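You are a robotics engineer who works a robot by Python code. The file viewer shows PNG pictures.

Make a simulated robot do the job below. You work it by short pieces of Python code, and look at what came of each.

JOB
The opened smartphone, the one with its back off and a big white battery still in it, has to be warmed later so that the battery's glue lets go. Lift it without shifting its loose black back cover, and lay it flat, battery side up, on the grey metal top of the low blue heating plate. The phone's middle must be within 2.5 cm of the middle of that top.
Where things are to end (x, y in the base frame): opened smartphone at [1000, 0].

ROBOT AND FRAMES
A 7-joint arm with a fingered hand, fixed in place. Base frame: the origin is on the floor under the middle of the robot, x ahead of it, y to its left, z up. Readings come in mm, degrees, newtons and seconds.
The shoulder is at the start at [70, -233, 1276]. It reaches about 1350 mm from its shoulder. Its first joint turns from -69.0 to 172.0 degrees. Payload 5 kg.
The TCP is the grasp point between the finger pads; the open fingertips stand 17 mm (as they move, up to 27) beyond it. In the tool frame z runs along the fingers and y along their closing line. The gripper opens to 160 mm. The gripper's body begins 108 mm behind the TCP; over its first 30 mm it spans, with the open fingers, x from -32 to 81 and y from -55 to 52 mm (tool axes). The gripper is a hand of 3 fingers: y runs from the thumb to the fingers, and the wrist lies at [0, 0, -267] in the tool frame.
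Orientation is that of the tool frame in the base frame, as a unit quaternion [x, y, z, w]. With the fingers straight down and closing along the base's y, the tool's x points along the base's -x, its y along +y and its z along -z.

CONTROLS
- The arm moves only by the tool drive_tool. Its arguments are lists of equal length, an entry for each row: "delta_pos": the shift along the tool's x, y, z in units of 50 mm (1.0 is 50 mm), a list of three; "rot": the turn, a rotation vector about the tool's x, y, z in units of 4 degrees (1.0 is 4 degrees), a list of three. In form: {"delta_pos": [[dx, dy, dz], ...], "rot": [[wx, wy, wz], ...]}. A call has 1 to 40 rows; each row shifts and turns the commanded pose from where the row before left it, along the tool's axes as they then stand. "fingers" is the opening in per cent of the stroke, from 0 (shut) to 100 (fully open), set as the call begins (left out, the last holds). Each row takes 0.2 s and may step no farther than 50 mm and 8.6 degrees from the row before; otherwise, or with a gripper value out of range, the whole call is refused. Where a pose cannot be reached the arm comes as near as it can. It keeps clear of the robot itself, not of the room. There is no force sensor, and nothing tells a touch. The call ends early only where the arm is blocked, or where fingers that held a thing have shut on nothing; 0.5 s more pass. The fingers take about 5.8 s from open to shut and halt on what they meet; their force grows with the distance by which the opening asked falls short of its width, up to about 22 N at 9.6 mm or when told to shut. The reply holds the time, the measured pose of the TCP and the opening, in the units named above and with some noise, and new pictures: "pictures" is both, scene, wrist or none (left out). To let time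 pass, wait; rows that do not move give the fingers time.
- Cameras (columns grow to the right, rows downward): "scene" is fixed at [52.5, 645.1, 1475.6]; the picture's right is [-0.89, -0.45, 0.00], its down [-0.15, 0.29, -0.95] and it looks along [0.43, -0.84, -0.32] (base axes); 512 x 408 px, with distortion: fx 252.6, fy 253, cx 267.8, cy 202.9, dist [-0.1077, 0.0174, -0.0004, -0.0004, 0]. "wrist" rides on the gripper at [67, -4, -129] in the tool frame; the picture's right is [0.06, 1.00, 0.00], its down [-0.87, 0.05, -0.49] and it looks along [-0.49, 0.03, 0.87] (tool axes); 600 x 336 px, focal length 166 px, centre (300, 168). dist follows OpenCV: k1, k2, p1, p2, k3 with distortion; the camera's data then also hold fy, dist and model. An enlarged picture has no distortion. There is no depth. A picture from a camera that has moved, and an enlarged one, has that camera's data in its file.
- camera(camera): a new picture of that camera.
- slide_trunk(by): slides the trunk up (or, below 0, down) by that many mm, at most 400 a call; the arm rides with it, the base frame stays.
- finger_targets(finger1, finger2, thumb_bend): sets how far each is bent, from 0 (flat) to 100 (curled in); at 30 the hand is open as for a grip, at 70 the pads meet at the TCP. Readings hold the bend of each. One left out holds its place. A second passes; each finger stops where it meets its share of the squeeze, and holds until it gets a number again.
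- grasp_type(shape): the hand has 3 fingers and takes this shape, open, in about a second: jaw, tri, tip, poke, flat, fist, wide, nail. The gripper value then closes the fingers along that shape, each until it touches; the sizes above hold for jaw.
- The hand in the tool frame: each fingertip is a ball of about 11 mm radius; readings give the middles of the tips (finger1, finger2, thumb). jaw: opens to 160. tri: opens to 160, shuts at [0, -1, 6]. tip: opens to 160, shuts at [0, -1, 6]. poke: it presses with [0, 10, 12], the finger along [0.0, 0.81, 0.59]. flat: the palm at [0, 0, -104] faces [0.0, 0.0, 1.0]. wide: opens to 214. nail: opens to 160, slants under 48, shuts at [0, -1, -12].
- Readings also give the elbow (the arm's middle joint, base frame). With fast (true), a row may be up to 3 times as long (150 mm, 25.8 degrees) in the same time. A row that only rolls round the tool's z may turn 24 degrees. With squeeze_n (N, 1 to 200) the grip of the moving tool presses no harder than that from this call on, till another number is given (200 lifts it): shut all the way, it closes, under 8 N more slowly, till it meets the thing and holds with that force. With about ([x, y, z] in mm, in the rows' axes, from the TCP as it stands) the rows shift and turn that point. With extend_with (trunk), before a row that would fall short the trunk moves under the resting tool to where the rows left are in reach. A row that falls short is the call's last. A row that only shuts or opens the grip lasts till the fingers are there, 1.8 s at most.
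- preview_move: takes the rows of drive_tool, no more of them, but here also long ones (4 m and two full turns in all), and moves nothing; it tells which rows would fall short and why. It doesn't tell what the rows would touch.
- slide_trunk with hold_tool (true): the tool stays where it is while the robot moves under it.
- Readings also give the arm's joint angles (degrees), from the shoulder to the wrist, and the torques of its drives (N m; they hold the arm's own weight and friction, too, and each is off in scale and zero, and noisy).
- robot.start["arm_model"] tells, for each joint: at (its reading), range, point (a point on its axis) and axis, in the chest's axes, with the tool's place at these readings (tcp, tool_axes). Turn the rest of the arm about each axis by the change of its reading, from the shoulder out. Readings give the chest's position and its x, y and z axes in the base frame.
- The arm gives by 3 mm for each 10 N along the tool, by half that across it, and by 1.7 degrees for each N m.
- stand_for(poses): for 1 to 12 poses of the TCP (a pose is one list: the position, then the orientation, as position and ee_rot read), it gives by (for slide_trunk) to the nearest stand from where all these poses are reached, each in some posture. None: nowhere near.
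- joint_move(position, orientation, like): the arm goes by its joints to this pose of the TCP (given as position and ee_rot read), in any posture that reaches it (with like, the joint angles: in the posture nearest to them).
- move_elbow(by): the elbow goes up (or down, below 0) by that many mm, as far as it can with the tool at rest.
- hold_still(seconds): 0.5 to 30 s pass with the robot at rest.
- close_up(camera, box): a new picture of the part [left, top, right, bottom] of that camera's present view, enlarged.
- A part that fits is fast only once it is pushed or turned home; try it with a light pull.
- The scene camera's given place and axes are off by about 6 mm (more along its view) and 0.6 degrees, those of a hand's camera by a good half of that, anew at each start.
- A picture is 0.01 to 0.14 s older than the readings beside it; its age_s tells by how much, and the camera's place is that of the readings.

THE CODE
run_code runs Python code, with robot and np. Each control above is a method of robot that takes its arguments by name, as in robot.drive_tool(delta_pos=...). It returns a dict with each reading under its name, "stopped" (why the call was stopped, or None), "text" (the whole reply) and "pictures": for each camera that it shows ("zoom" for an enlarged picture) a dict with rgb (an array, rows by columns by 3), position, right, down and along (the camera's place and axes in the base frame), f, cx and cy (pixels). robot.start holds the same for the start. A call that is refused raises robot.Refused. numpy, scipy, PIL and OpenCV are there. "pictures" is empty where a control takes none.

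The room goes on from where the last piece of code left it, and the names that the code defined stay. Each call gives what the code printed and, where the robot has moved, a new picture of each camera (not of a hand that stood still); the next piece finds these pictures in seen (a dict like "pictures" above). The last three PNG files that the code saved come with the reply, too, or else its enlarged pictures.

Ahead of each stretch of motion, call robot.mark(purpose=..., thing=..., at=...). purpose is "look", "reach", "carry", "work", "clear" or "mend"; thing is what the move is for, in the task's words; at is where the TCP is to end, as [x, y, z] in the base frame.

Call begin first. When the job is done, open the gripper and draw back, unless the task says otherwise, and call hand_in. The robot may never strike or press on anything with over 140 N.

Request:
begin()

```text
The code runs in /workdir/runs/start0.
time: 0.0
position: [692.8, 39.1, 1054.6]
ee_rot: [0.0, 1.0, 0.0, -0.001]
gripper_width: 160.0
shape: jaw
bend: [30.0, 30.0, 30.0]
fingertips: [[15.3, 89.9, 6.9], [-14.7, 90.3, 6.7], [0.8, -92.3, 5.1]]
joint angles: [110.1, 18.3, -98.9, 105.6, -82.6, 17.5, 87.0]
joint torques: [48.7, 1.44, 9.53, -7.49, -0.33, 0.76, 0.53]
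elbow: [584.7, -374.4, 1458.3]
trunk travel left (down, up): [-666.0, 274.0]
chest position: [5.5, -3.7, 1274.5]
chest axes: [[1.0, -0.0002, -0.0048], [0.0002, 1.0, 0.0023], [0.0048, -0.0023, 1.0]]
at 0 s; pictures: scene, wrist
```

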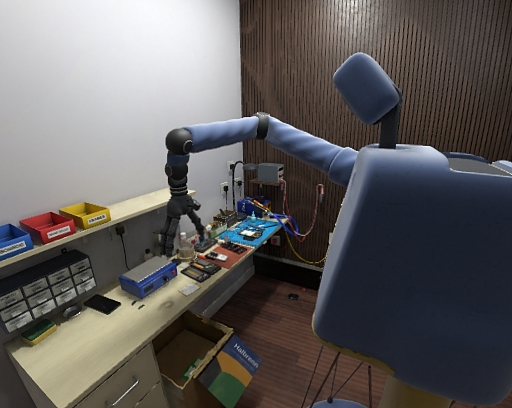

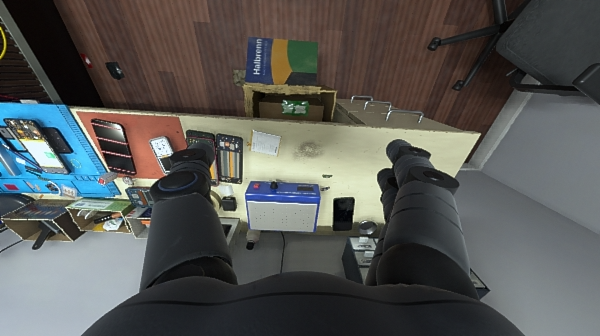

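```python
print(robot.start.keys())
for k,v in robot.start.items():
    if k not in('pictures','text'): print(k,v)
for c,p in robot.start['pictures'].items():
    print(c,{k:(v if k!='rgb' else v.shape) for k,v in p.items()})
from PIL import Image
r=robot.close_up(camera='scene',box=[110,190,300,330]); Image.fromarray(r['pictures']['zoom']['rgb']).save('a.png')
print({k:(v if k!='rgb' else v.shape) for k,v in r['pictures']['zoom'].items()})
r=robot.close_up(camera='wrist',box=[0,90,200,230]); Image.fromarray(r['pictures']['zoom']['rgb']).save('b.png')
r=robot.close_up(camera='wrist',box=[170,110,370,250]); Image.fromarray(r['pictures']['zoom']['rgb']).save('c.png')
```

```text
dict_keys(['stopped', 'text', 'time', 'position', 'ee_rot', 'gripper_width', 'shape', 'bend', 'fingertips', 'joint angles', 'joint torques', 'elbow', 'trunk travel left (down, up)', 'chest position', 'chest axes', 'pictures', 'arm_model'])
stopped None
time 0.0
position [692.8, 39.1, 1054.6]
ee_rot [0.0, 1.0, 0.0, -0.001]
gripper_width 160.0
shape jaw
bend [30.0, 30.0, 30.0]
fingertips [[15.3, 89.9, 6.9], [-14.7, 90.3, 6.7], [0.8, -92.3, 5.1]]
joint angles [110.1, 18.3, -98.9, 105.6, -82.6, 17.5, 87.0]
joint torques [48.7, 1.44, 9.53, -7.49, -0.33, 0.76, 0.53]
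elbow [584.7, -374.4, 1458.3]
trunk travel left (down, up) [-666.0, 274.0]
chest position [5.5, -3.7, 1274.5]
chest axes [[1.0, -0.0002, -0.0048], [0.0002, 1.0, 0.0023], [0.0048, -0.0023, 1.0]]
arm_model {'at': [110.08, 18.29, -98.87, 105.62, -82.57, 17.45, 87.01], 'range': [[-66.0, 170.0], [-23.0, 147.0], [-147.0, 147.0], [2.0, 144.0], [-84.0, 84.0], [-115.0, 115.0], [-172.0, 172.0]], 'point': [[63.8, -142.3, 1.2], [63.8, -230.3, 1.4], [213.8, -283.0, 57.2], [576.7, -370.8, 185.9], [651.5, 46.4, 143.8], [680.5, 44.5, 54.1], [681.0, 44.3, -0.9]], 'axis': [[0.0, -1.0, 0.0023], [0.3479, -0.0022, -0.9375], [0.8901, -0.3131, 0.3311], [-0.2984, 0.1487, 0.9428], [0.95, -0.049, 0.3084], [0.0527, 0.9986, -0.0037], [0.0086, -0.0041, -1.0]], 'slides': [False, False, False, False, False, False, False], 'tcp': [682.8, 43.4, -212.6], 'tool_axes': [[-1.0, 0.0004, -0.0086], [0.0005, 1.0, -0.0041], [0.0086, -0.0041, -1.0]]}
scene {'position': array([  52.5,  645.1, 1475.6]), 'right': array([-0.8909, -0.4542,  0.    ]), 'down': array([-0.1456,  0.2856, -0.9472]), 'along': array([ 0.4303, -0.8439, -0.3206]), 'f': 252.6, 'cx': 267.8, 'cy': 202.9, 'fy': 253.0, 'dist': array([-0.1077,  0.0174, -0.0004, -0.0004,  0.    ]), 'model': 'radial', 'age_s': 0.039, 'rgb': (408, 512, 3)}
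wrist {'position': array([ 626.5,   34.2, 1185.5]), 'right': array([-6.140e-02,  9.981e-01,  7.000e-04]), 'down': array([0.8699, 0.0532, 0.4903]), 'along': array([ 0.4894,  0.0307, -0.8715]), 'f': 166.4, 'cx': 300.0, 'cy': 168.0, 'age_s': 0.038, 'rgb': (336, 600, 3)}
{'position': array([  52.5,  645.1, 1475.6]), 'right': array([-0.8909, -0.4542,  0.    ]), 'down': array([-0.1456,  0.2856, -0.9472]), 'along': array([ 0.4303, -0.8439, -0.3206]), 'f': 637.7, 'cx': 428.1, 'cy': 49.1, 'age_s': 0.039, 'rgb': (410, 512, 3)}
at 0 s; pictures: a.png, b.png, c.png
```

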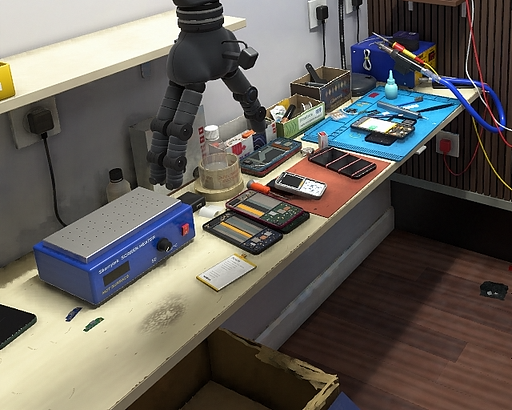

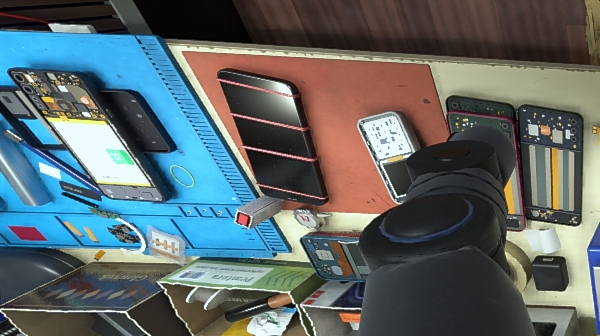

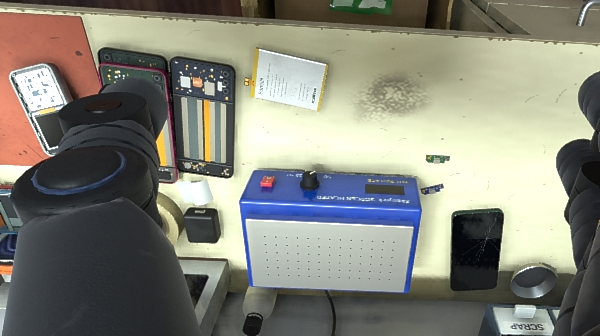

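```python
Z={}
def zoom(cam,box,name):
    r=robot.close_up(camera=cam,box=box); p=r['pictures']['zoom']; Z[name]=p
    Image.fromarray(p['rgb']).resize((p['rgb'].shape[1]*2,p['rgb'].shape[0]*2),Image.LANCZOS).save(name+'.png')
    print(name,{k:(v if k!='rgb' else v.shape) for k,v in p.items()})
    return p
zoom('scene',[230,218,275,250],'s1')
zoom('wrist',[0,105,100,185],'w1')
zoom('scene',[115,250,185,302],'s2')
```

```text
s1 {'position': array([  52.5,  645.1, 1475.6]), 'right': array([-0.8909, -0.4542,  0.    ]), 'down': array([-0.1456,  0.2856, -0.9472]), 'along': array([ 0.4303, -0.8439, -0.3206]), 'f': 2857.0, 'cx': 429.6, 'cy': -148.3, 'age_s': 0.039, 'rgb': (410, 512, 3)}
w1 {'position': array([ 626.5,   34.2, 1185.5]), 'right': array([-6.140e-02,  9.981e-01,  7.000e-04]), 'down': array([0.8699, 0.0532, 0.4903]), 'along': array([ 0.4894,  0.0307, -0.8715]), 'f': 698.8, 'cx': 1260.0, 'cy': 264.6, 'age_s': 0.038, 'rgb': (336, 600, 3)}
s2 {'position': array([  52.5,  645.1, 1475.6]), 'right': array([-0.8909, -0.4542,  0.    ]), 'down': array([-0.1456,  0.2856, -0.9472]), 'along': array([ 0.4303, -0.8439, -0.3206]), 'f': 1660.8, 'cx': 1064.5, 'cy': -297.1, 'age_s': 0.039, 'rgb': (410, 512, 3)}
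at 0 s; pictures: s1.png, w1.png, s2.png
```

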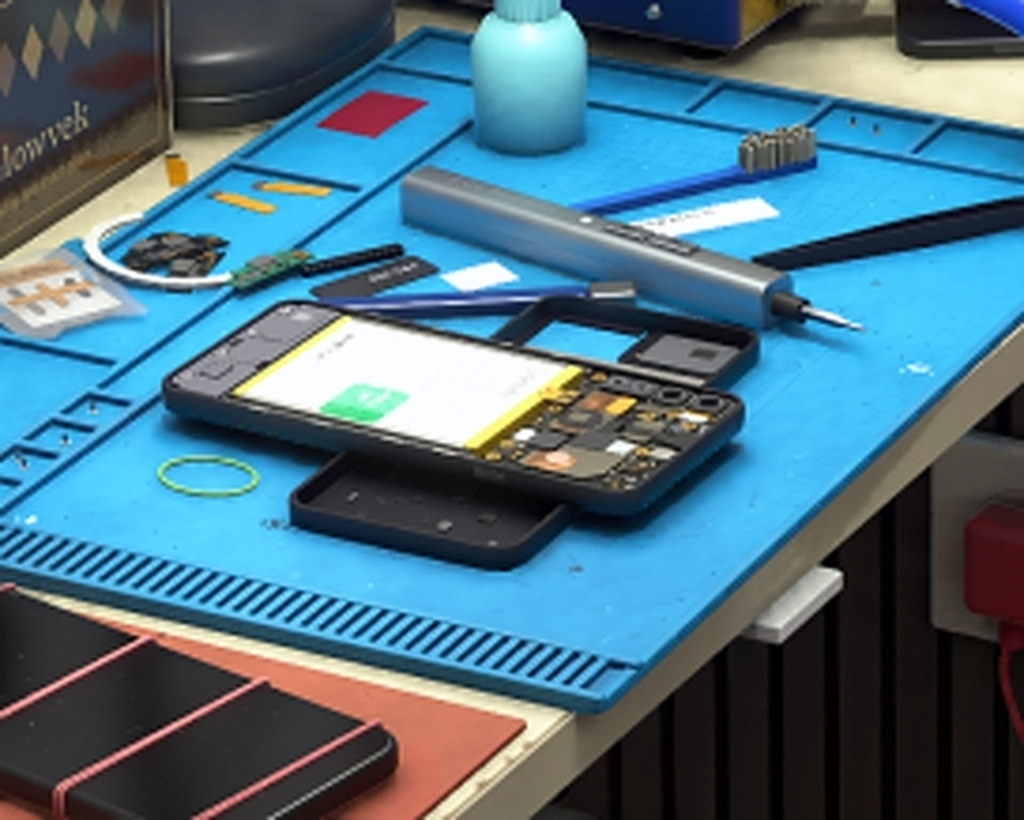

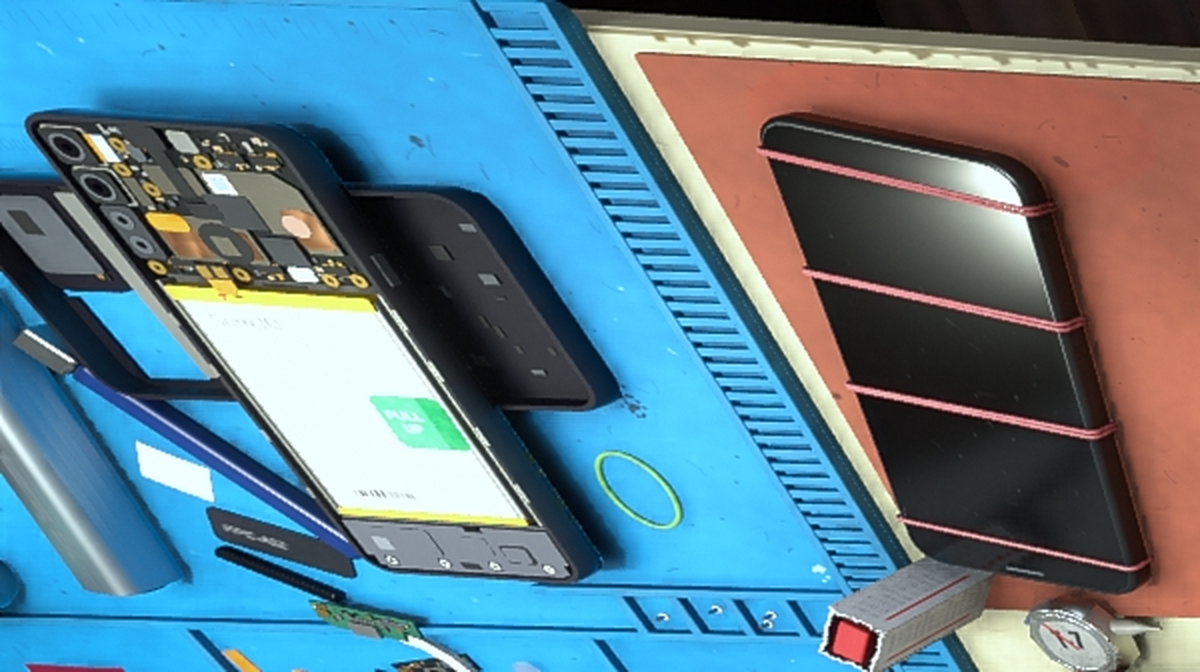

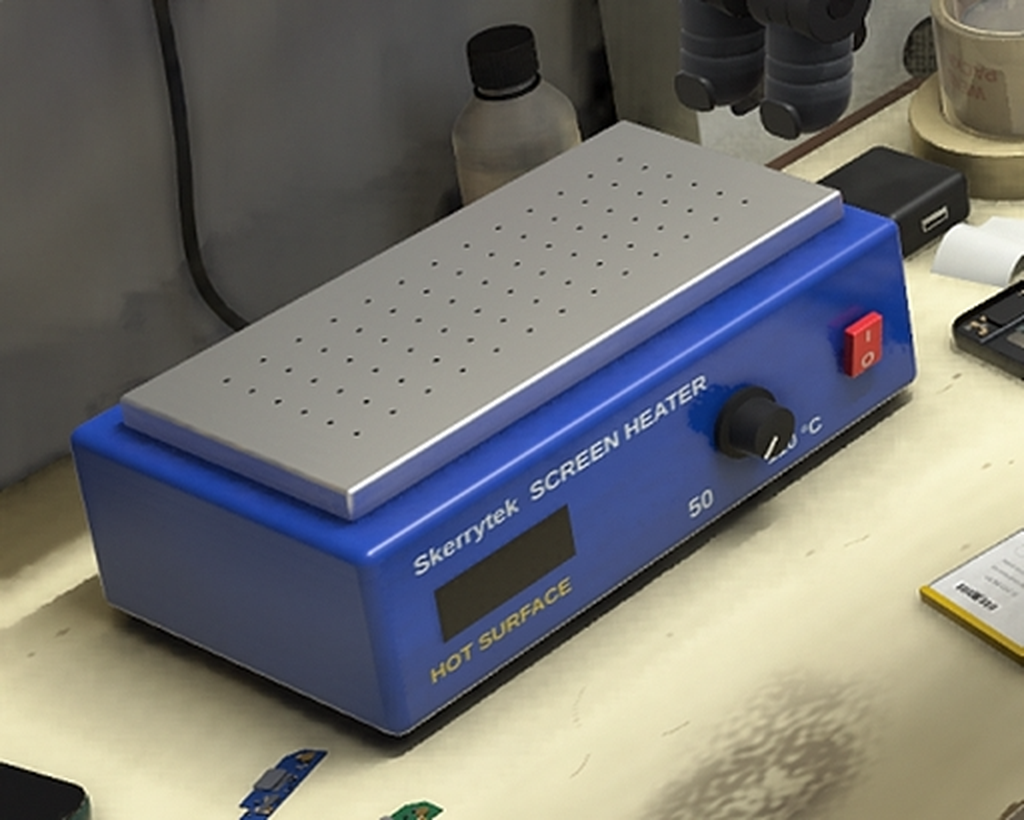

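```python
zoom('wrist',[230,172,340,240],'w2')
zoom('wrist',[0,112,100,168],'w3')
zoom('scene',[205,190,285,255],'s3')
```

```text
w2 {'position': array([ 626.5,   34.2, 1185.5]), 'right': array([-6.140e-02,  9.981e-01,  7.000e-04]), 'down': array([0.8699, 0.0532, 0.4903]), 'along': array([ 0.4894,  0.0307, -0.8715]), 'f': 822.1, 'cx': 374.1, 'cy': -19.8, 'age_s': 0.038, 'rgb': (336, 600, 3)}
w3 {'position': array([ 626.5,   34.2, 1185.5]), 'right': array([-6.140e-02,  9.981e-01,  7.000e-04]), 'down': array([0.8699, 0.0532, 0.4903]), 'along': array([ 0.4894,  0.0307, -0.8715]), 'f': 998.2, 'cx': 1800.0, 'cy': 336.0, 'age_s': 0.038, 'rgb': (336, 600, 3)}
s3 {'position': array([  52.5,  645.1, 1475.6]), 'right': array([-0.8909, -0.4542,  0.    ]), 'down': array([-0.1456,  0.2856, -0.9472]), 'along': array([ 0.4303, -0.8439, -0.3206]), 'f': 1577.0, 'cx': 400.3, 'cy': 80.9, 'age_s': 0.039, 'rgb': (410, 512, 3)}
at 0 s; pictures: w2.png, w3.png, s3.png
```

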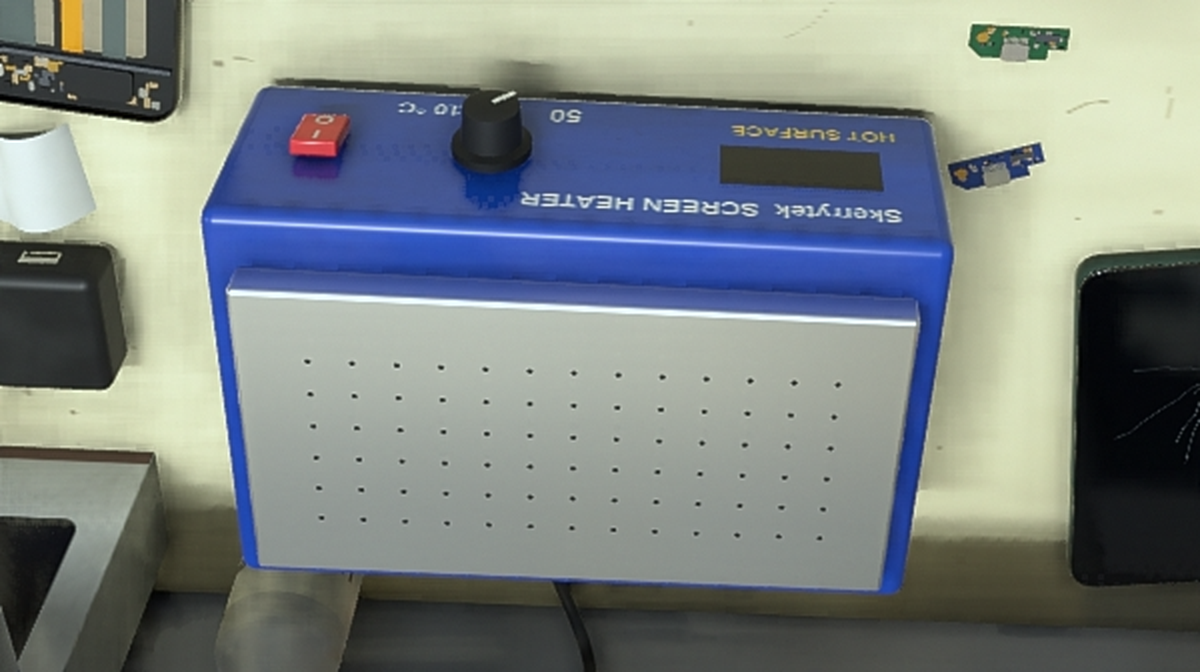

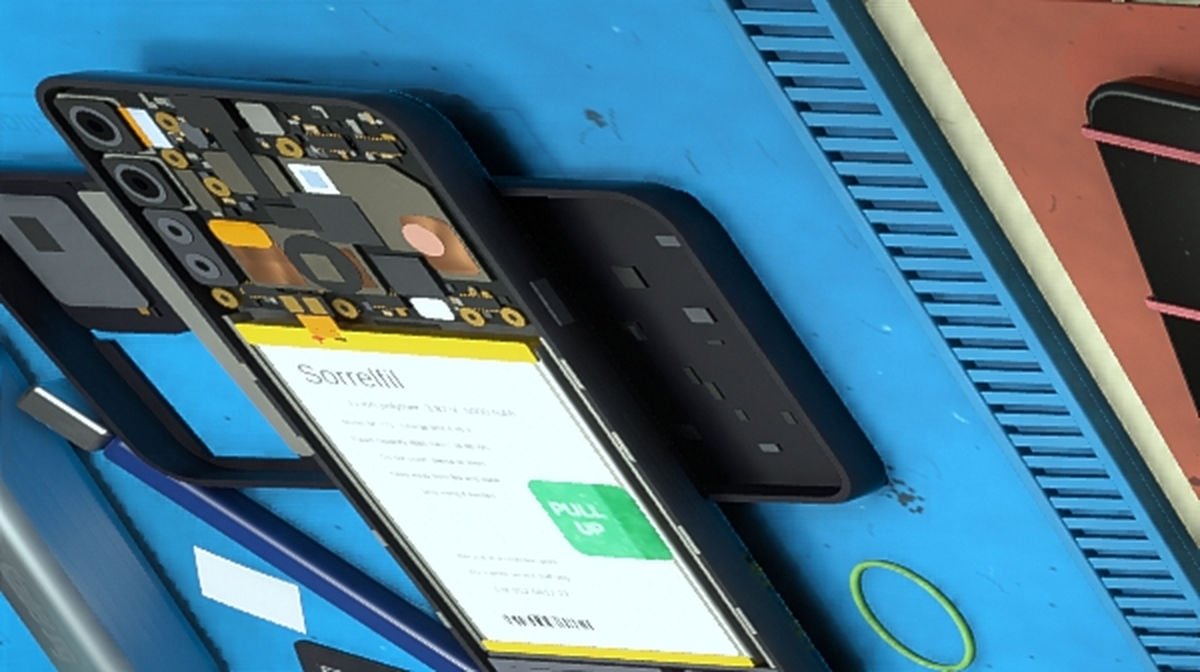

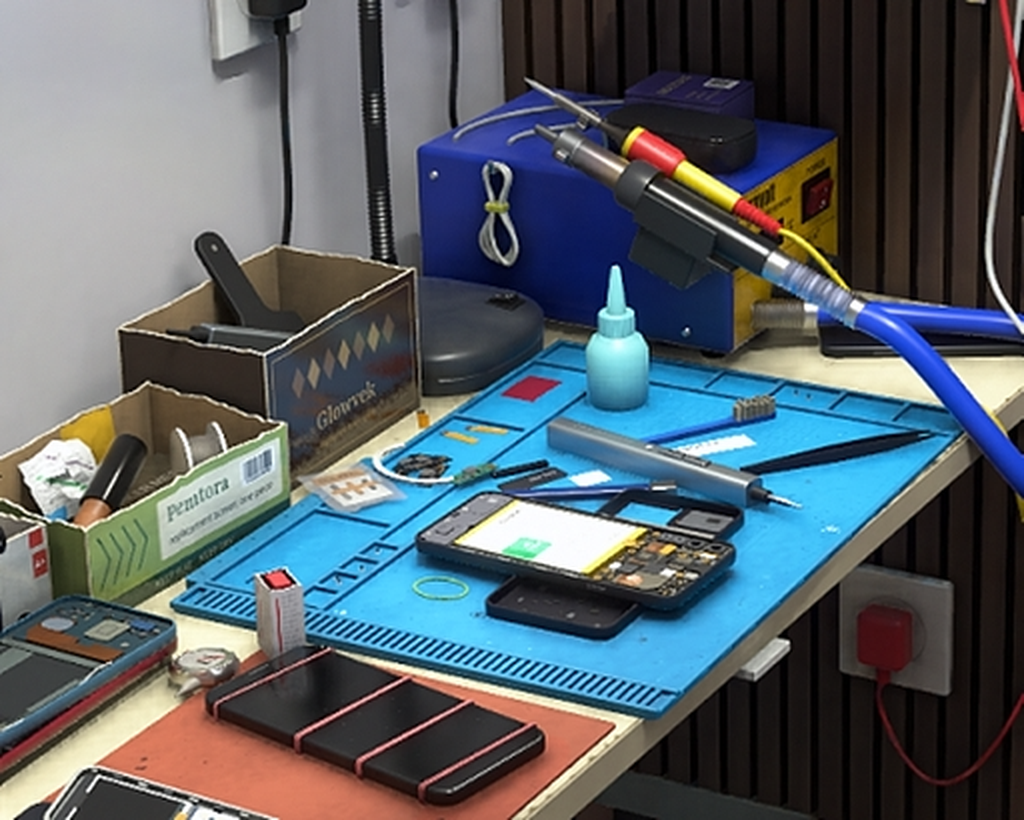

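```python
np.set_printoptions(precision=1,suppress=True)
def ray(p,u,v,s=2):
    u=u/s; v=v/s
    d=p['along']+p['right']*(u-p['cx'])/p['f']+p['down']*(v-p['cy'])/p['f']
    return np.array(p['position'],float),d/np.linalg.norm(d)
def tri(*rs):
    A=np.zeros((3,3));b=np.zeros(3)
    for o,d in rs:
        M=np.eye(3)-np.outer(d,d);A+=M;b+=M@o
    x=np.linalg.solve(A,b)
    return x,[float(np.linalg.norm(np.cross(x-o,d))) for o,d in rs]
def onz(r,z):
    o,d=r; return o+d*(z-o[2])/d[2]
def proj(p,X,s=2):
    d=np.array(X,float)-p['position']; z=d@p['along']
    return np.array([p['cx']+p['f']*(d@p['right'])/z,p['cy']+p['f']*(d@p['down'])/z])*s
pl={'nearL':((350,491),(917,322)),'nearR':((839,190),(228,290)),'farR':((622,121),(259,567)),'farL':((121,399),(881,590)),
'h1':((357,433),(838,384)),'h2':((745,201),(307,361)),'h3':((620,159),(321,518)),'h4':((226,380),(820,538)),'pcb':((272,779),(996,174))}
for k,(a,b) in pl.items():
    print(k,*tri(ray(Z['s2'],*a),ray(Z['w2'],*b)))
ph={'pink':((558,459),(296,223)),'white':((525,435),(302,274)),'batA':((466,447),(374,297)),'batB':((233,393),(527,526)),'batC':((345,317),(341,515)),'batD':((583,368),(163,286)),
'cam1':((708,402),(68,146)),'ring':((208,475),(638,489)),'redmat':((526,724),(636,54)),'spot':((575,568),(417,142)),'spot2':((274,524),(634,404)),'label':((479,276),(175,472))}
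for k,(a,b) in ph.items():
    print(k,*tri(ray(Z['s1'],*a),ray(Z['w1'],*b)))
```

```text
nearL [963.  106.8 806.7] [1.5375150653312457, 1.5375150653311966]
nearR [ 972.9 -102.6  797.3] [3.0403064893338594, 3.0403064893336347]
farR [1099.6 -106.5  791.4] [0.2731790373608261, 0.27317903736069277]
farL [1081.1  107.4  804.8] [0.3844373100223516, 0.38443731002216575]
h1 [989.9  85.1 805.8] [1.2278568652928643, 1.227856865292962]
h2 [999.4 -81.  797.4] [2.021192668349212, 2.0211926683496646]
h3 [1069.9  -82.1  795.6] [0.7287642081542498, 0.7287642081542338]
h4 [1058.3   84.9  804.9] [0.38350809139856745, 0.383508091398786]
pcb [971.5 143.9 719.1] [2.1944690197088397, 2.1944690197087904]
pink [ 798.4 -636.1  755.9] [9.35553310774779, 9.35553310774757]
white [ 815.6 -646.9  755.2] [9.492798979551807, 9.492798979551882]
batA [ 819.8 -621.1  761.1] [9.033990938210309, 9.033990938210259]
batB [ 906.7 -634.6  754.3] [10.049073521290776, 10.049073521290564]
batC [ 902.2 -688.   758.3] [10.296522101640386, 10.29652210164057]
batD [ 820.6 -688.4  758. ] [9.471748006158709, 9.471748006158657]
cam1 [ 776.8 -684.6  757.8] [9.075540338806325, 9.075540338806562]
ring [ 899.3 -610.1  739.6] [9.834522706509265, 9.834522706508984]
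redmat [ 747.3 -531.5  733.7] [8.827454304457879, 8.827454304457717]
spot [ 776.7 -608.3  738.7] [9.112670730120469, 9.11267073012061]
spot2 [ 865.6 -592.7  739.2] [9.673347297364218, 9.673347297363991]
label [ 894.7 -752.6  747.3] [10.141463864056263, 10.141463864056398]
at 0 s; pictures: none, as the robot has not moved
```

```python
zoom('scene',[140,185,225,265],'s4')
zoom('scene',[0,150,220,350],'s5')
zoom('scene',[150,100,330,260],'s6')
```

```text
s4 {'position': array([  52.5,  645.1, 1475.6]), 'right': array([-0.9, -0.5,  0. ]), 'down': array([-0.1,  0.3, -0.9]), 'along': array([ 0.4, -0.8, -0.3]), 'f': 1253.2, 'cx': 690.7, 'cy': 90.9, 'age_s': 0.039, 'rgb': (410, 512, 3)}
s5 {'position': array([  52.5,  645.1, 1475.6]), 'right': array([-0.9, -0.5,  0. ]), 'down': array([-0.1,  0.3, -0.9]), 'along': array([ 0.4, -0.8, -0.3]), 'f': 445.9, 'cx': 563.2, 'cy': 105.7, 'age_s': 0.039, 'rgb': (410, 512, 3)}
s6 {'position': array([  52.5,  645.1, 1475.6]), 'right': array([-0.9, -0.5,  0. ]), 'down': array([-0.1,  0.3, -0.9]), 'along': array([ 0.4, -0.8, -0.3]), 'f': 624.0, 'cx': 328.7, 'cy': 264.5, 'age_s': 0.039, 'rgb': (410, 512, 3)}
at 0 s; pictures: s4.png, s5.png, s6.png
```

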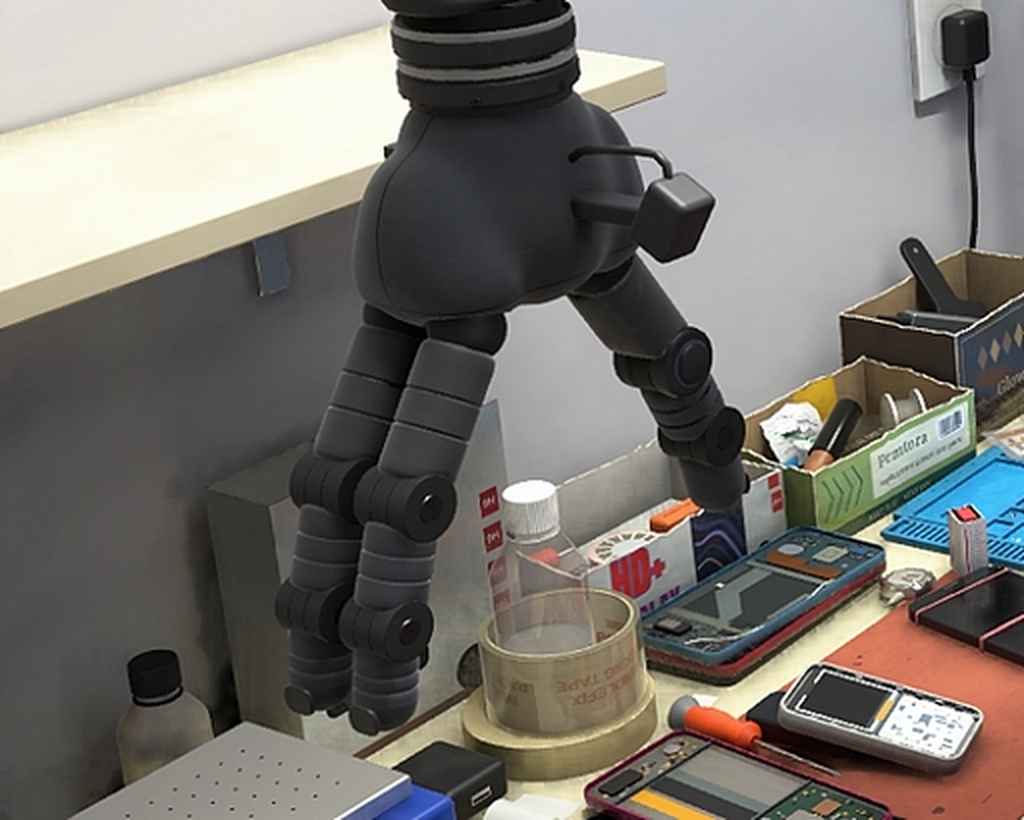

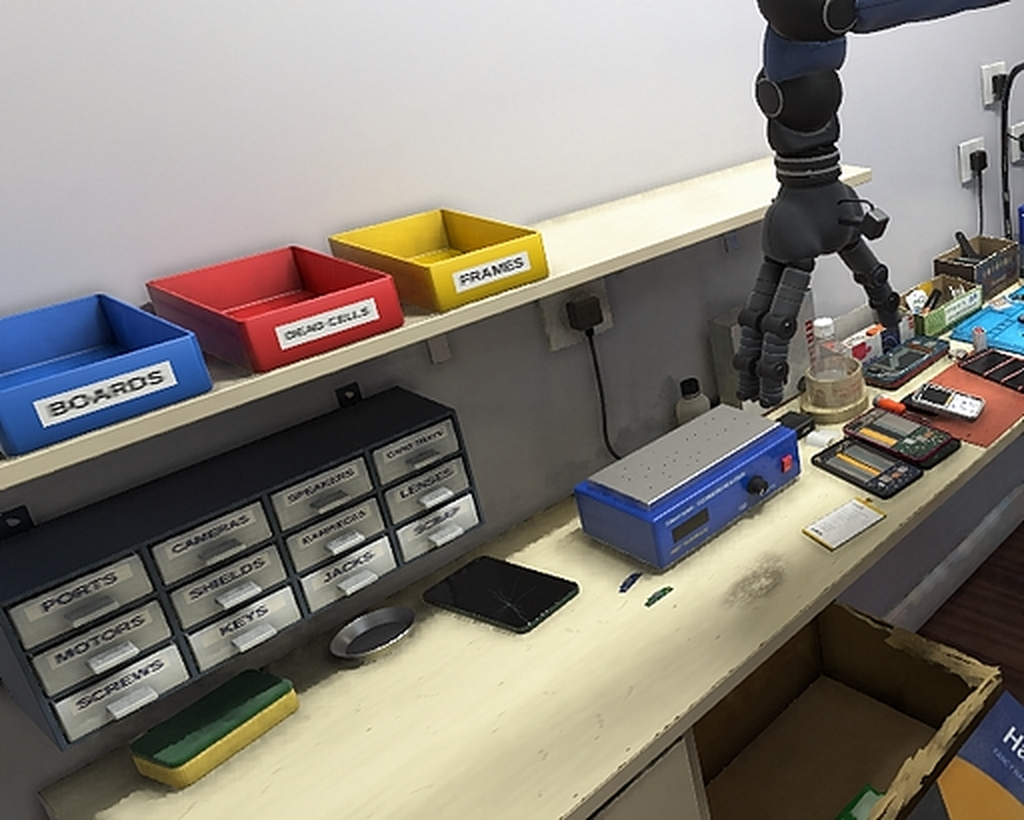

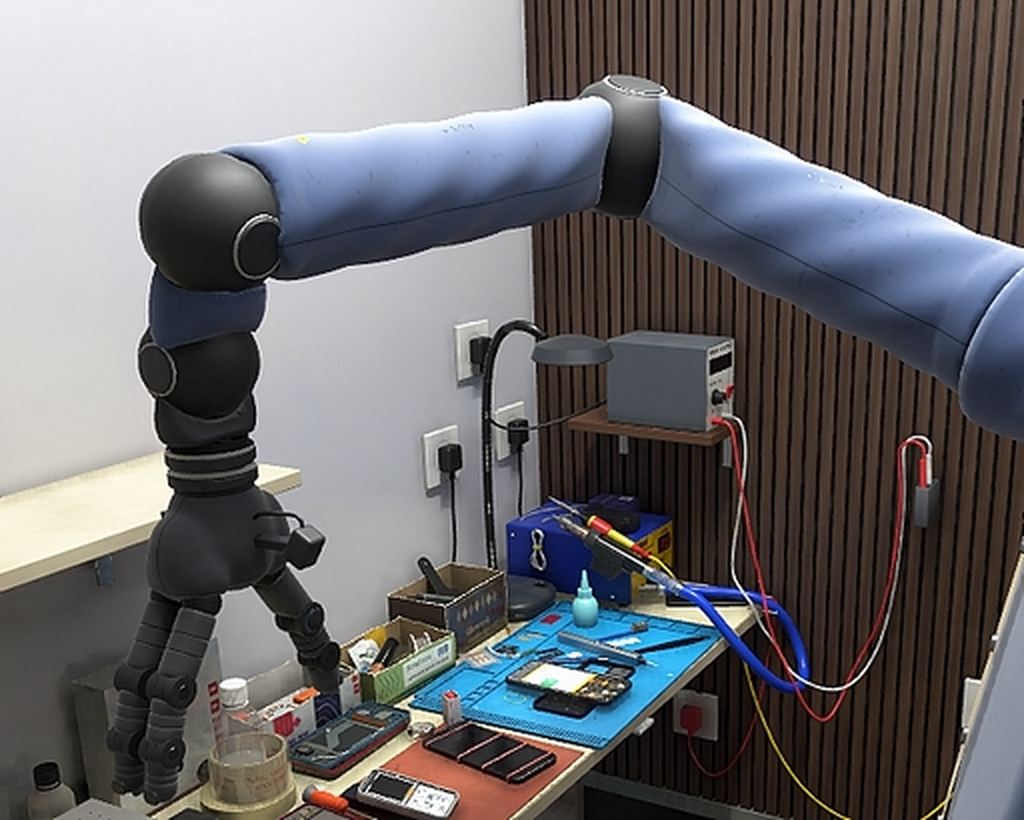

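```python
def onx(r,x):
    o,d=r; return o+d*(x-o[0])/d[0]
for zt in (720,735,750):
    print('zt',zt, onz(ray(Z['s5'],40,795),zt), onz(ray(Z['w2'],180,592),zt), onz(ray(Z['w2'],1000,626),zt), onz(ray(Z['s5'],570,493),zt))
for xw in (1130,1160,1190,1220):
    a=onx(ray(Z['s5'],545,217),xw); b=onx(ray(Z['s5'],770,158),xw)
    z=(a[2]+b[2])/2
    print(xw,a,b,onz(ray(Z['s5'],0,470),z),onz(ray(Z['s5'],550,278),z),onz(ray(Z['s5'],872,170),z))
for z in (800,810,820,830):
    print(z,[onz(ray(Z['w2'],*pl[k][1]),z) for k in ('nearL','nearR','farR','farL')], np.mean([onz(ray(Z['w2'],*pl[k][1]),z) for k in ('nearL','nearR','farR','farL')],0))
    print(z,[onz(ray(Z['s2'],*pl[k][0]),z) for k in ('nearL','nearR','farR','farL')], np.mean([onz(ray(Z['s2'],*pl[k][0]),z) for k in ('nearL','nearR','farR','farL')],0))
print('lamp base',onz(ray(Z['s6'],520,610),740))
for y in (-800,-900,-1000):
    o,d=ray(Z['s6'],572,352); print(o+d*(y-o[1])/d[1])
```

```text
zt 720 [1193.6  561.8  720. ] [1201.9 -165.9  720. ] [1202.2  176.1  720. ] [1198.9   71.6  720. ]
zt 735 [1171.   563.4  735. ] [1183.4 -159.5  735. ] [1183.6  171.5  735. ] [1176.1   83.   735. ]
zt 750 [1148.3  565.1  750. ] [1164.8 -153.   750. ] [1165.1  166.9  750. ] [1153.3   94.4  750. ]
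1130 [1130.    62.7 1127.3] [1130.  -275.8 1118. ] [ 949.8  534.  1122.6] [ 950.2  168.  1122.6] [ 934.4 -283.3 1122.6]
1160 [1160.    46.5 1117.6] [1160.  -301.4 1108. ] [ 974.8  530.9 1112.8] [ 975.1  154.7 1112.8] [ 959.  -309.1 1112.8]
1190 [1190.    30.3 1107.9] [1190.  -327.  1098.1] [ 999.8  527.8 1103. ] [1000.1  141.4 1103. ] [ 983.6 -335.  1103. ]
1220 [1220.    14.1 1098.2] [1220.  -352.7 1088.1] [1024.8  524.7 1093.2] [1025.1  128.1 1093.2] [1008.1 -360.8 1093.2]
800 [array([967. , 107.3, 800. ]), array([ 967. , -102.6,  800. ]), array([1088.9, -103.4,  800. ]), array([1087.5,  108.5,  800. ])] [1027.6    2.4  800. ]
800 [array([974.5, 101.1, 800. ]), array([973.5, -99.8, 800. ]), array([1086.9,  -97.2,  800. ]), array([1087.8,  103.7,  800. ])] [1030.7    1.9  800. ]
810 [array([958.1, 105.4, 810. ]), array([958.2, -99. , 810. ]), array([1076.9,  -99.9,  810. ]), array([1075.5,  106.5,  810. ])] [1017.2    3.3  810. ]
810 [array([960.9, 109.2, 810. ]), array([959.9, -88.8, 810. ]), array([1071.6,  -86.2,  810. ]), array([1072.5,  111.7,  810. ])] [1016.2   11.5  810. ]
820 [array([949.3, 103.5, 820. ]), array([949.4, -95.5, 820. ]), array([1064.9,  -96.3,  820. ]), array([1063.6,  104.6,  820. ])] [1006.8    4.1  820. ]
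820 [array([947.2, 117.2, 820. ]), array([946.3, -77.8, 820. ]), array([1056.3,  -75.2,  820. ]), array([1057.2,  119.7,  820. ])] [1001.7   21.   820. ]
830 [array([940.5, 101.6, 830. ]), array([940.5, -91.9, 830. ]), array([1052.9,  -92.7,  830. ]), array([1051.6,  102.7,  830. ])] [996.4   4.9 830. ]
830 [array([933.6, 125.3, 830. ]), array([932.6, -66.8, 830. ]), array([1041. ,  -64.2,  830. ]), array([1041.9,  127.7,  830. ])] [987.3  30.5 830. ]
lamp base [1051.6 -847.7  740. ]
[ 919.4 -800.  1160.2]
[ 979.4 -900.  1138.3]
[ 1039.4 -1000.   1116.5]
at 0 s; pictures: none, as the robot has not moved
```

```python
from scipy.spatial.transform import Rotation as Rot, Slerp
import cv2
R0=Rot.from_quat([0,1,0,0])
def rows(p0,r0,poses):
    dp=[];dr=[];p=np.array(p0,float);r=r0
    for q,s in poses:
        dp.append((r.inv().apply(np.array(q)-p)/50).tolist()); dr.append((np.degrees((r.inv()*s).as_rotvec())/4).tolist()); p=np.array(q,float); r=s
    return dict(delta_pos=dp,rot=dr)
def ease(n,k=3):
    w=np.array([min(1,(i+1)/(k+0.0),(n-i)/(k+0.0)) for i in range(n)]); return np.cumsum(w)/w.sum()
def line(p0,r0,p1,r1,n,k=3):
    sl=Slerp([0,1],Rot.concatenate([r0,r1]))
    return [(np.array(p0)+(np.array(p1)-np.array(p0))*t,sl(min(t,1))) for t in ease(n,k)]
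def ortho(p,z,x0,x1,y0,y1,s=4):
    xs=np.arange(x1,x0,-1/s); ys=np.arange(y1,y0,-1/s)
    X,Y=np.meshgrid(xs,ys,indexing='ij')
    D=np.stack([X,Y,np.full_like(X,z)],-1)-p['position']; zz=D@p['along']
    u=p['cx']+p['f']*(D@p['right'])/zz-0.5; v=p['cy']+p['f']*(D@p['down'])/zz-0.5
    return cv2.remap(p['rgb'],u.astype('f4'),v.astype('f4'),cv2.INTER_CUBIC)
Image.fromarray(np.hstack([ortho(Z['w1'],740,740,1000,-800,-560,3),ortho(Z['s1'],740,720,980,-800,-560,3)])).save('a.png')
Rp=Rot.from_euler('y',7,degrees=True)*R0
print(Rp.apply([0,0,1])*100)
p0=np.array(robot.start['position']); r0=Rot.from_quat(robot.start['ee_rot'])
Rq=Rot.from_euler('z',180,degrees=True)*Rp
for sg in (1,-1):
    P=line(p0,r0,[890,-660,880],Rp,8,1)+[(np.array([890,-660,765]),Rp),(np.array([890,-660,880]),Rp)]
    P+=[(np.array([890,-660,880])*(1-t)+np.array([900,0,880])*t,Rot.from_euler('z',sg*180*t,degrees=True)*Rp) for t in np.linspace(0,1,13)[1:]]+[(np.array([965,0,830]),Rq)]
    r=robot.preview_move(**rows(p0,r0,P)); print(sg,r['text'])
print(robot.stand_for(poses=[[890,-660,765]+Rp.as_quat().tolist(),[965,0,830]+Rq.as_quat().tolist()])['text'])
```

```text
[-12.2   0.  -99.3]
1 every row is in reach
fingertips at the last pose, as now bent (base frame): [[980.0, -90.0, 828.0], [950.0, -90.0, 824.0], [965.0, 92.0, 828.0]]
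-1 would fall short: row 19, 20, 21, 22, 23 (row 19: joint 5, 7 at its end (1 is at the shoulder); short by 31.0 mm and 9.0 degrees; another posture of the arm reaches the last pose; with extend_with the robot looks for a place from which the rows are in reach)
fingertips at the last pose, as now bent (base frame): [[980.0, -90.0, 828.0], [950.0, -90.0, 824.0], [965.0, 92.0, 828.0]]
by: -200.0
at 0 s; pictures: scene, wrist, a.png
```

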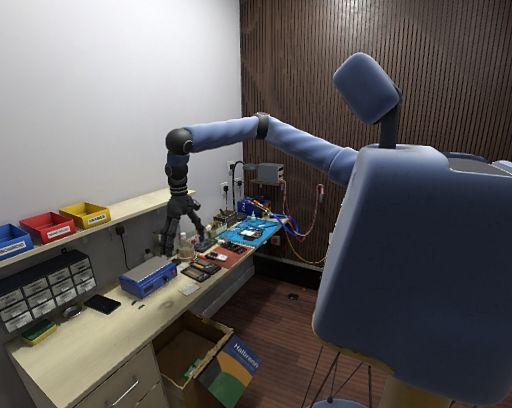

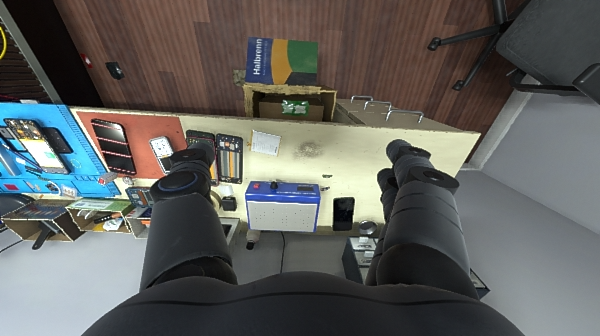

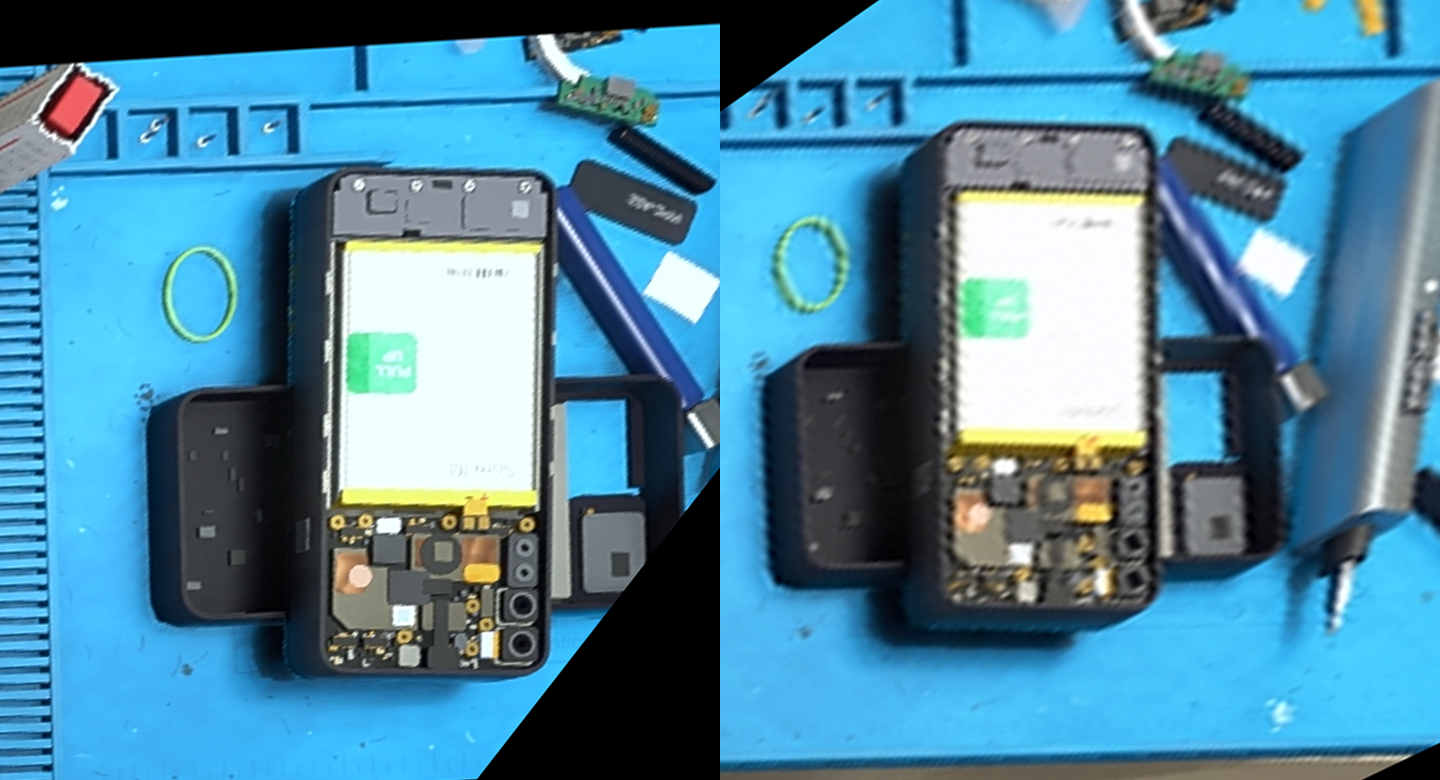

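```python
def brief(r):
    for k in ('stopped','time','position','ee_rot','gripper_width','bend','fingertips','joint angles','joint torques','elbow','trunk travel left (down, up)'): print(k,r.get(k))
# keep a full set of start views for later matching
def grab(cam,box):
    r=robot.close_up(camera=cam,box=box); p=dict(r['pictures']['zoom']); p['tcp']=r.get('position'); p['q']=r.get('ee_rot'); return p
V={}
V['w0']=[grab('wrist',b) for b in ([0,100,100,156],[0,140,100,196],[80,105,180,161],[235,178,335,234],[180,115,280,171],[270,130,370,186])]
V['s0']=[grab('scene',b) for b in ([140,185,225,253],[205,195,290,263],[110,240,195,308])]
robot.mark(purpose='reach',thing='opened smartphone',at=[890,-660,770])
p1=np.array([845,-520,935.]); r1=Rot.from_euler('y',5,degrees=True)*R0
r=robot.drive_tool(**rows(p0,r0,line(p0,r0,p1,r1,15,3)),fingers=70)
brief(r); last=r
zoom('wrist',[170,60,370,200],'w4')
zoom('wrist',[400,100,600,300],'w5')
zoom('scene',[170,170,290,265],'s7')
```

```text
stopped None
time 4.1
position [842.5, -518.7, 937.9]
ee_rot [0.001, 0.999, 0.001, -0.042]
gripper_width 112.0
bend [42.0, 42.0, 42.0]
fingertips [[14.6, 67.1, 7.2], [-14.7, 65.2, 7.3], [0.0, -68.4, 5.2]]
joint angles [116.3, 43.5, -136.4, 79.1, -70.5, 25.6, 31.0]
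joint torques [48.27, -11.49, 6.39, -9.38, -0.64, 1.04, 0.56]
elbow [462.6, -600.6, 1443.7]
trunk travel left (down, up) [-666.0, 274.0]
w4 {'position': array([ 787.2, -522.7, 1072.9]), 'right': array([-0.1,  1. ,  0. ]), 'down': array([0.9, 0.1, 0.4]), 'along': array([ 0.4,  0. , -0.9]), 'f': 399.3, 'cx': 372.0, 'cy': 259.2, 'age_s': 0.026, 'rgb': (336, 600, 3)}
w5 {'position': array([ 787.2, -522.7, 1072.9]), 'right': array([-0.1,  1. ,  0. ]), 'down': array([0.9, 0.1, 0.4]), 'along': array([ 0.4,  0. , -0.9]), 'f': 279.5, 'cx': 96.0, 'cy': 114.2, 'age_s': 0.026, 'rgb': (336, 600, 3)}
s7 {'position': array([  52.5,  645.1, 1475.6]), 'right': array([-0.9, -0.5,  0. ]), 'down': array([-0.1,  0.3, -0.9]), 'along': array([ 0.4, -0.8, -0.3]), 'f': 1057.1, 'cx': 418.5, 'cy': 141.9, 'age_s': 0.027, 'rgb': (410, 512, 3)}
at 4 s; pictures: scene, wrist, w4.png, w5.png, s7.png
```

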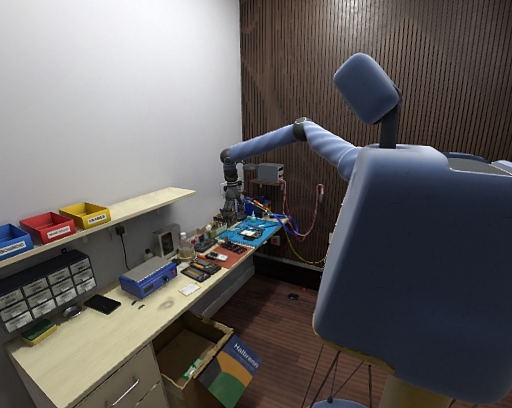

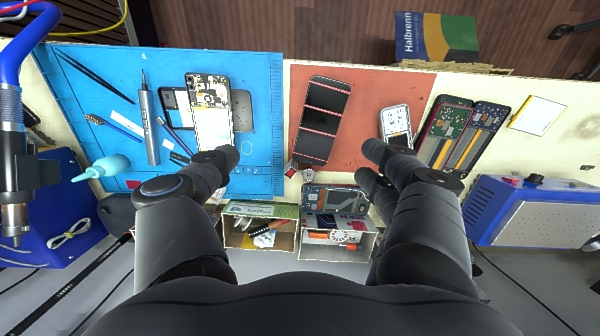

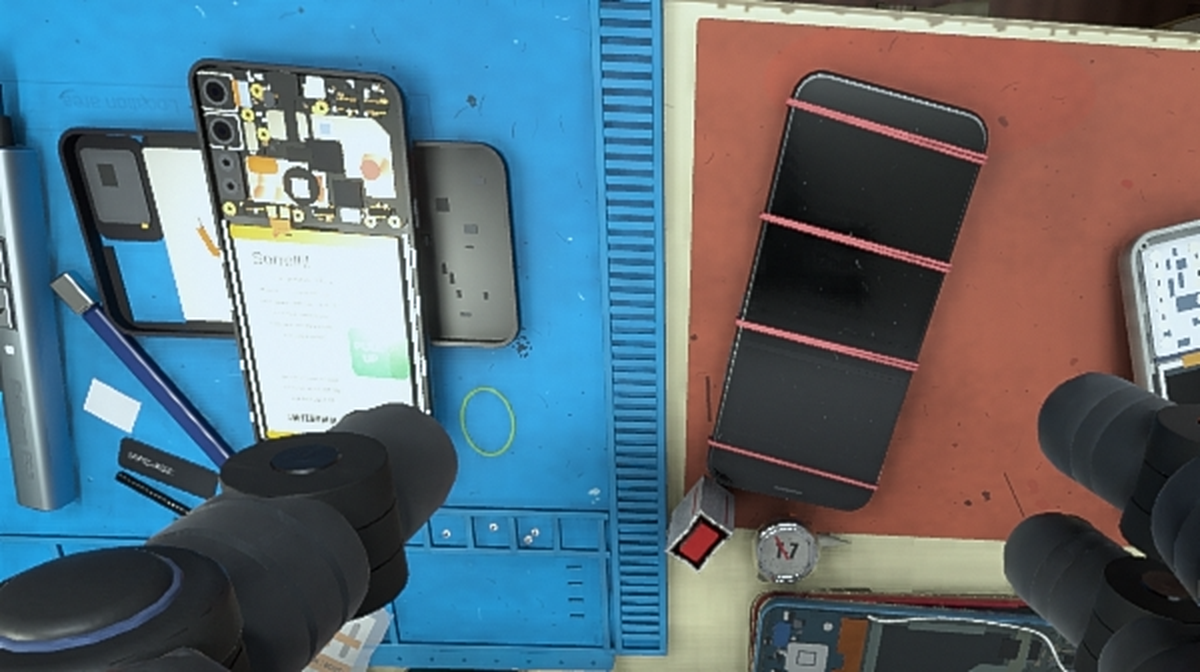

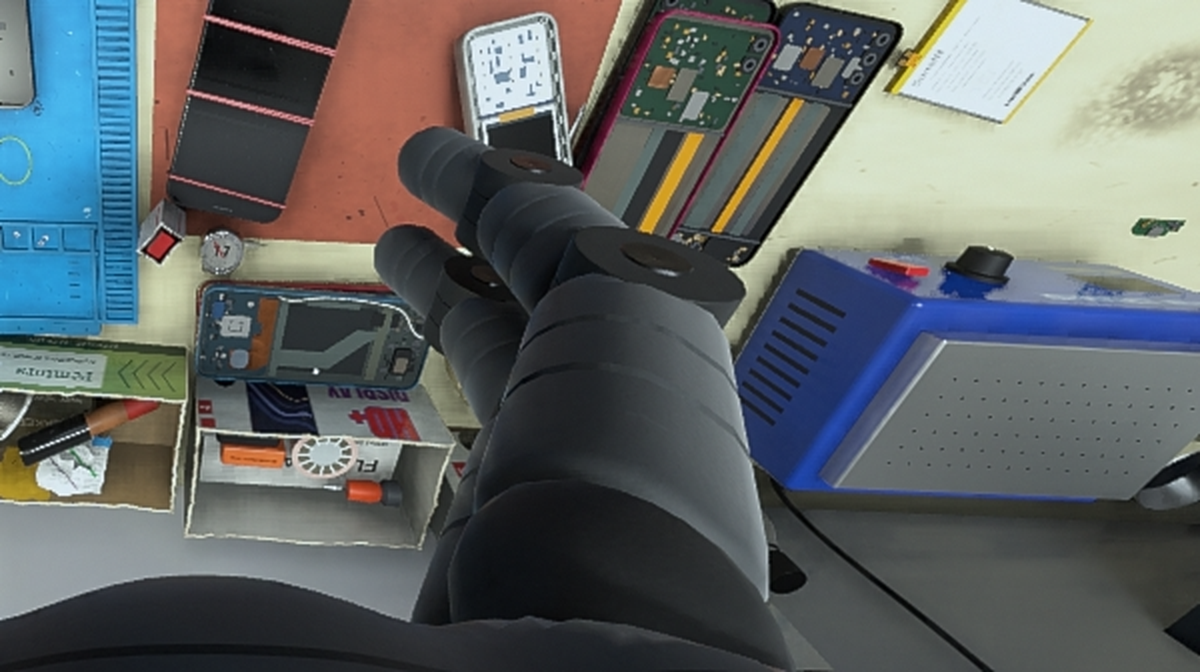

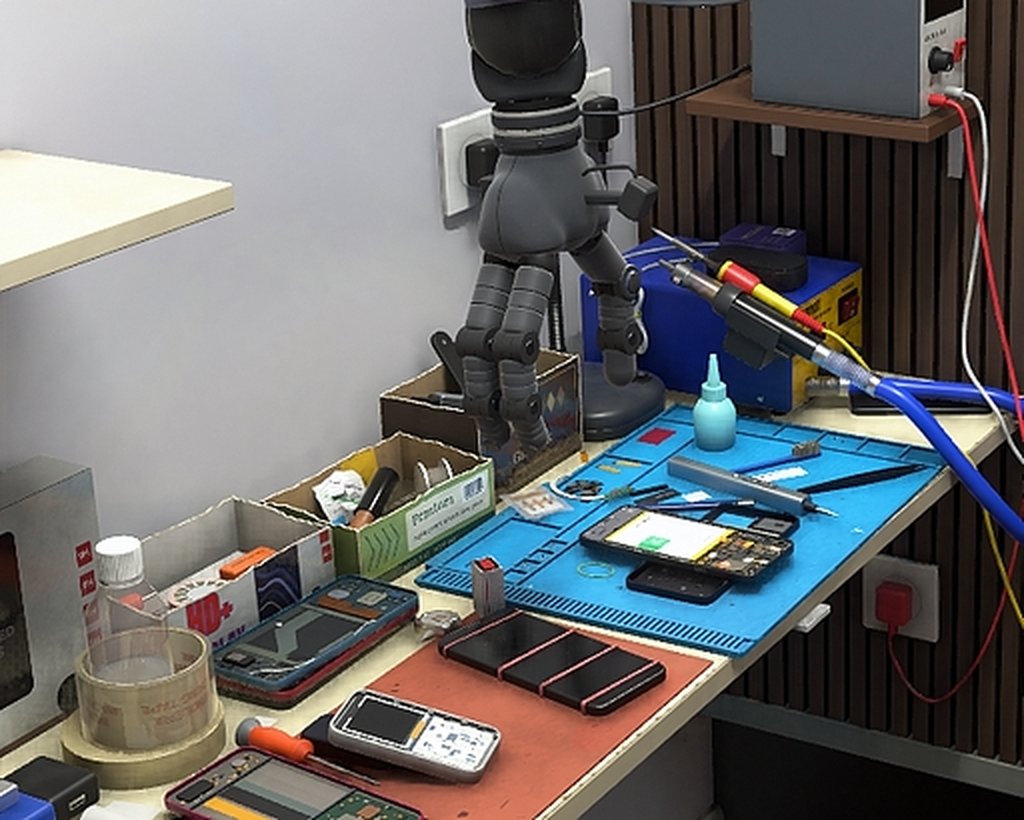

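```python
np.set_printoptions(precision=2,suppress=True)
zoom('wrist',[155,68,275,135],'w6')
zoom('wrist',[155,115,275,182],'w7')
zoom('wrist',[480,180,600,250],'w8')
for i in range(4):
    r=robot.camera(camera='wrist'); print(r.get('position'),r.get('ee_rot'),r['pictures']['wrist']['position'],r['pictures']['wrist']['along']*100)
print(r['text'])
```

```text
w6 {'position': array([ 787.2, -522.7, 1072.9]), 'right': array([-0.06,  1.  ,  0.01]), 'down': array([0.91, 0.05, 0.42]), 'along': array([ 0.42,  0.03, -0.91]), 'f': 831.9, 'cx': 725.0, 'cy': 500.5, 'age_s': 0.026, 'rgb': (336, 600, 3)}
w7 {'position': array([ 787.2, -522.7, 1072.9]), 'right': array([-0.06,  1.  ,  0.01]), 'down': array([0.91, 0.05, 0.42]), 'along': array([ 0.42,  0.03, -0.91]), 'f': 831.9, 'cx': 725.0, 'cy': 265.5, 'age_s': 0.026, 'rgb': (336, 600, 3)}
w8 {'position': array([ 787.2, -522.7, 1072.9]), 'right': array([-0.06,  1.  ,  0.01]), 'down': array([0.91, 0.05, 0.42]), 'along': array([ 0.42,  0.03, -0.91]), 'f': 798.6, 'cx': -840.0, 'cy': -57.6, 'age_s': 0.026, 'rgb': (336, 600, 3)}
None None [ 787.2 -522.7 1072.9] [ 41.67   3.17 -90.85]
None None [ 787.2 -522.7 1072.9] [ 41.67   3.17 -90.85]
None None [ 787.2 -522.7 1072.9] [ 41.67   3.17 -90.85]
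None None [ 787.2 -522.7 1072.9] [ 41.67   3.17 -90.85]
taken
at 4 s; pictures: w6.png, w7.png, w8.png
```

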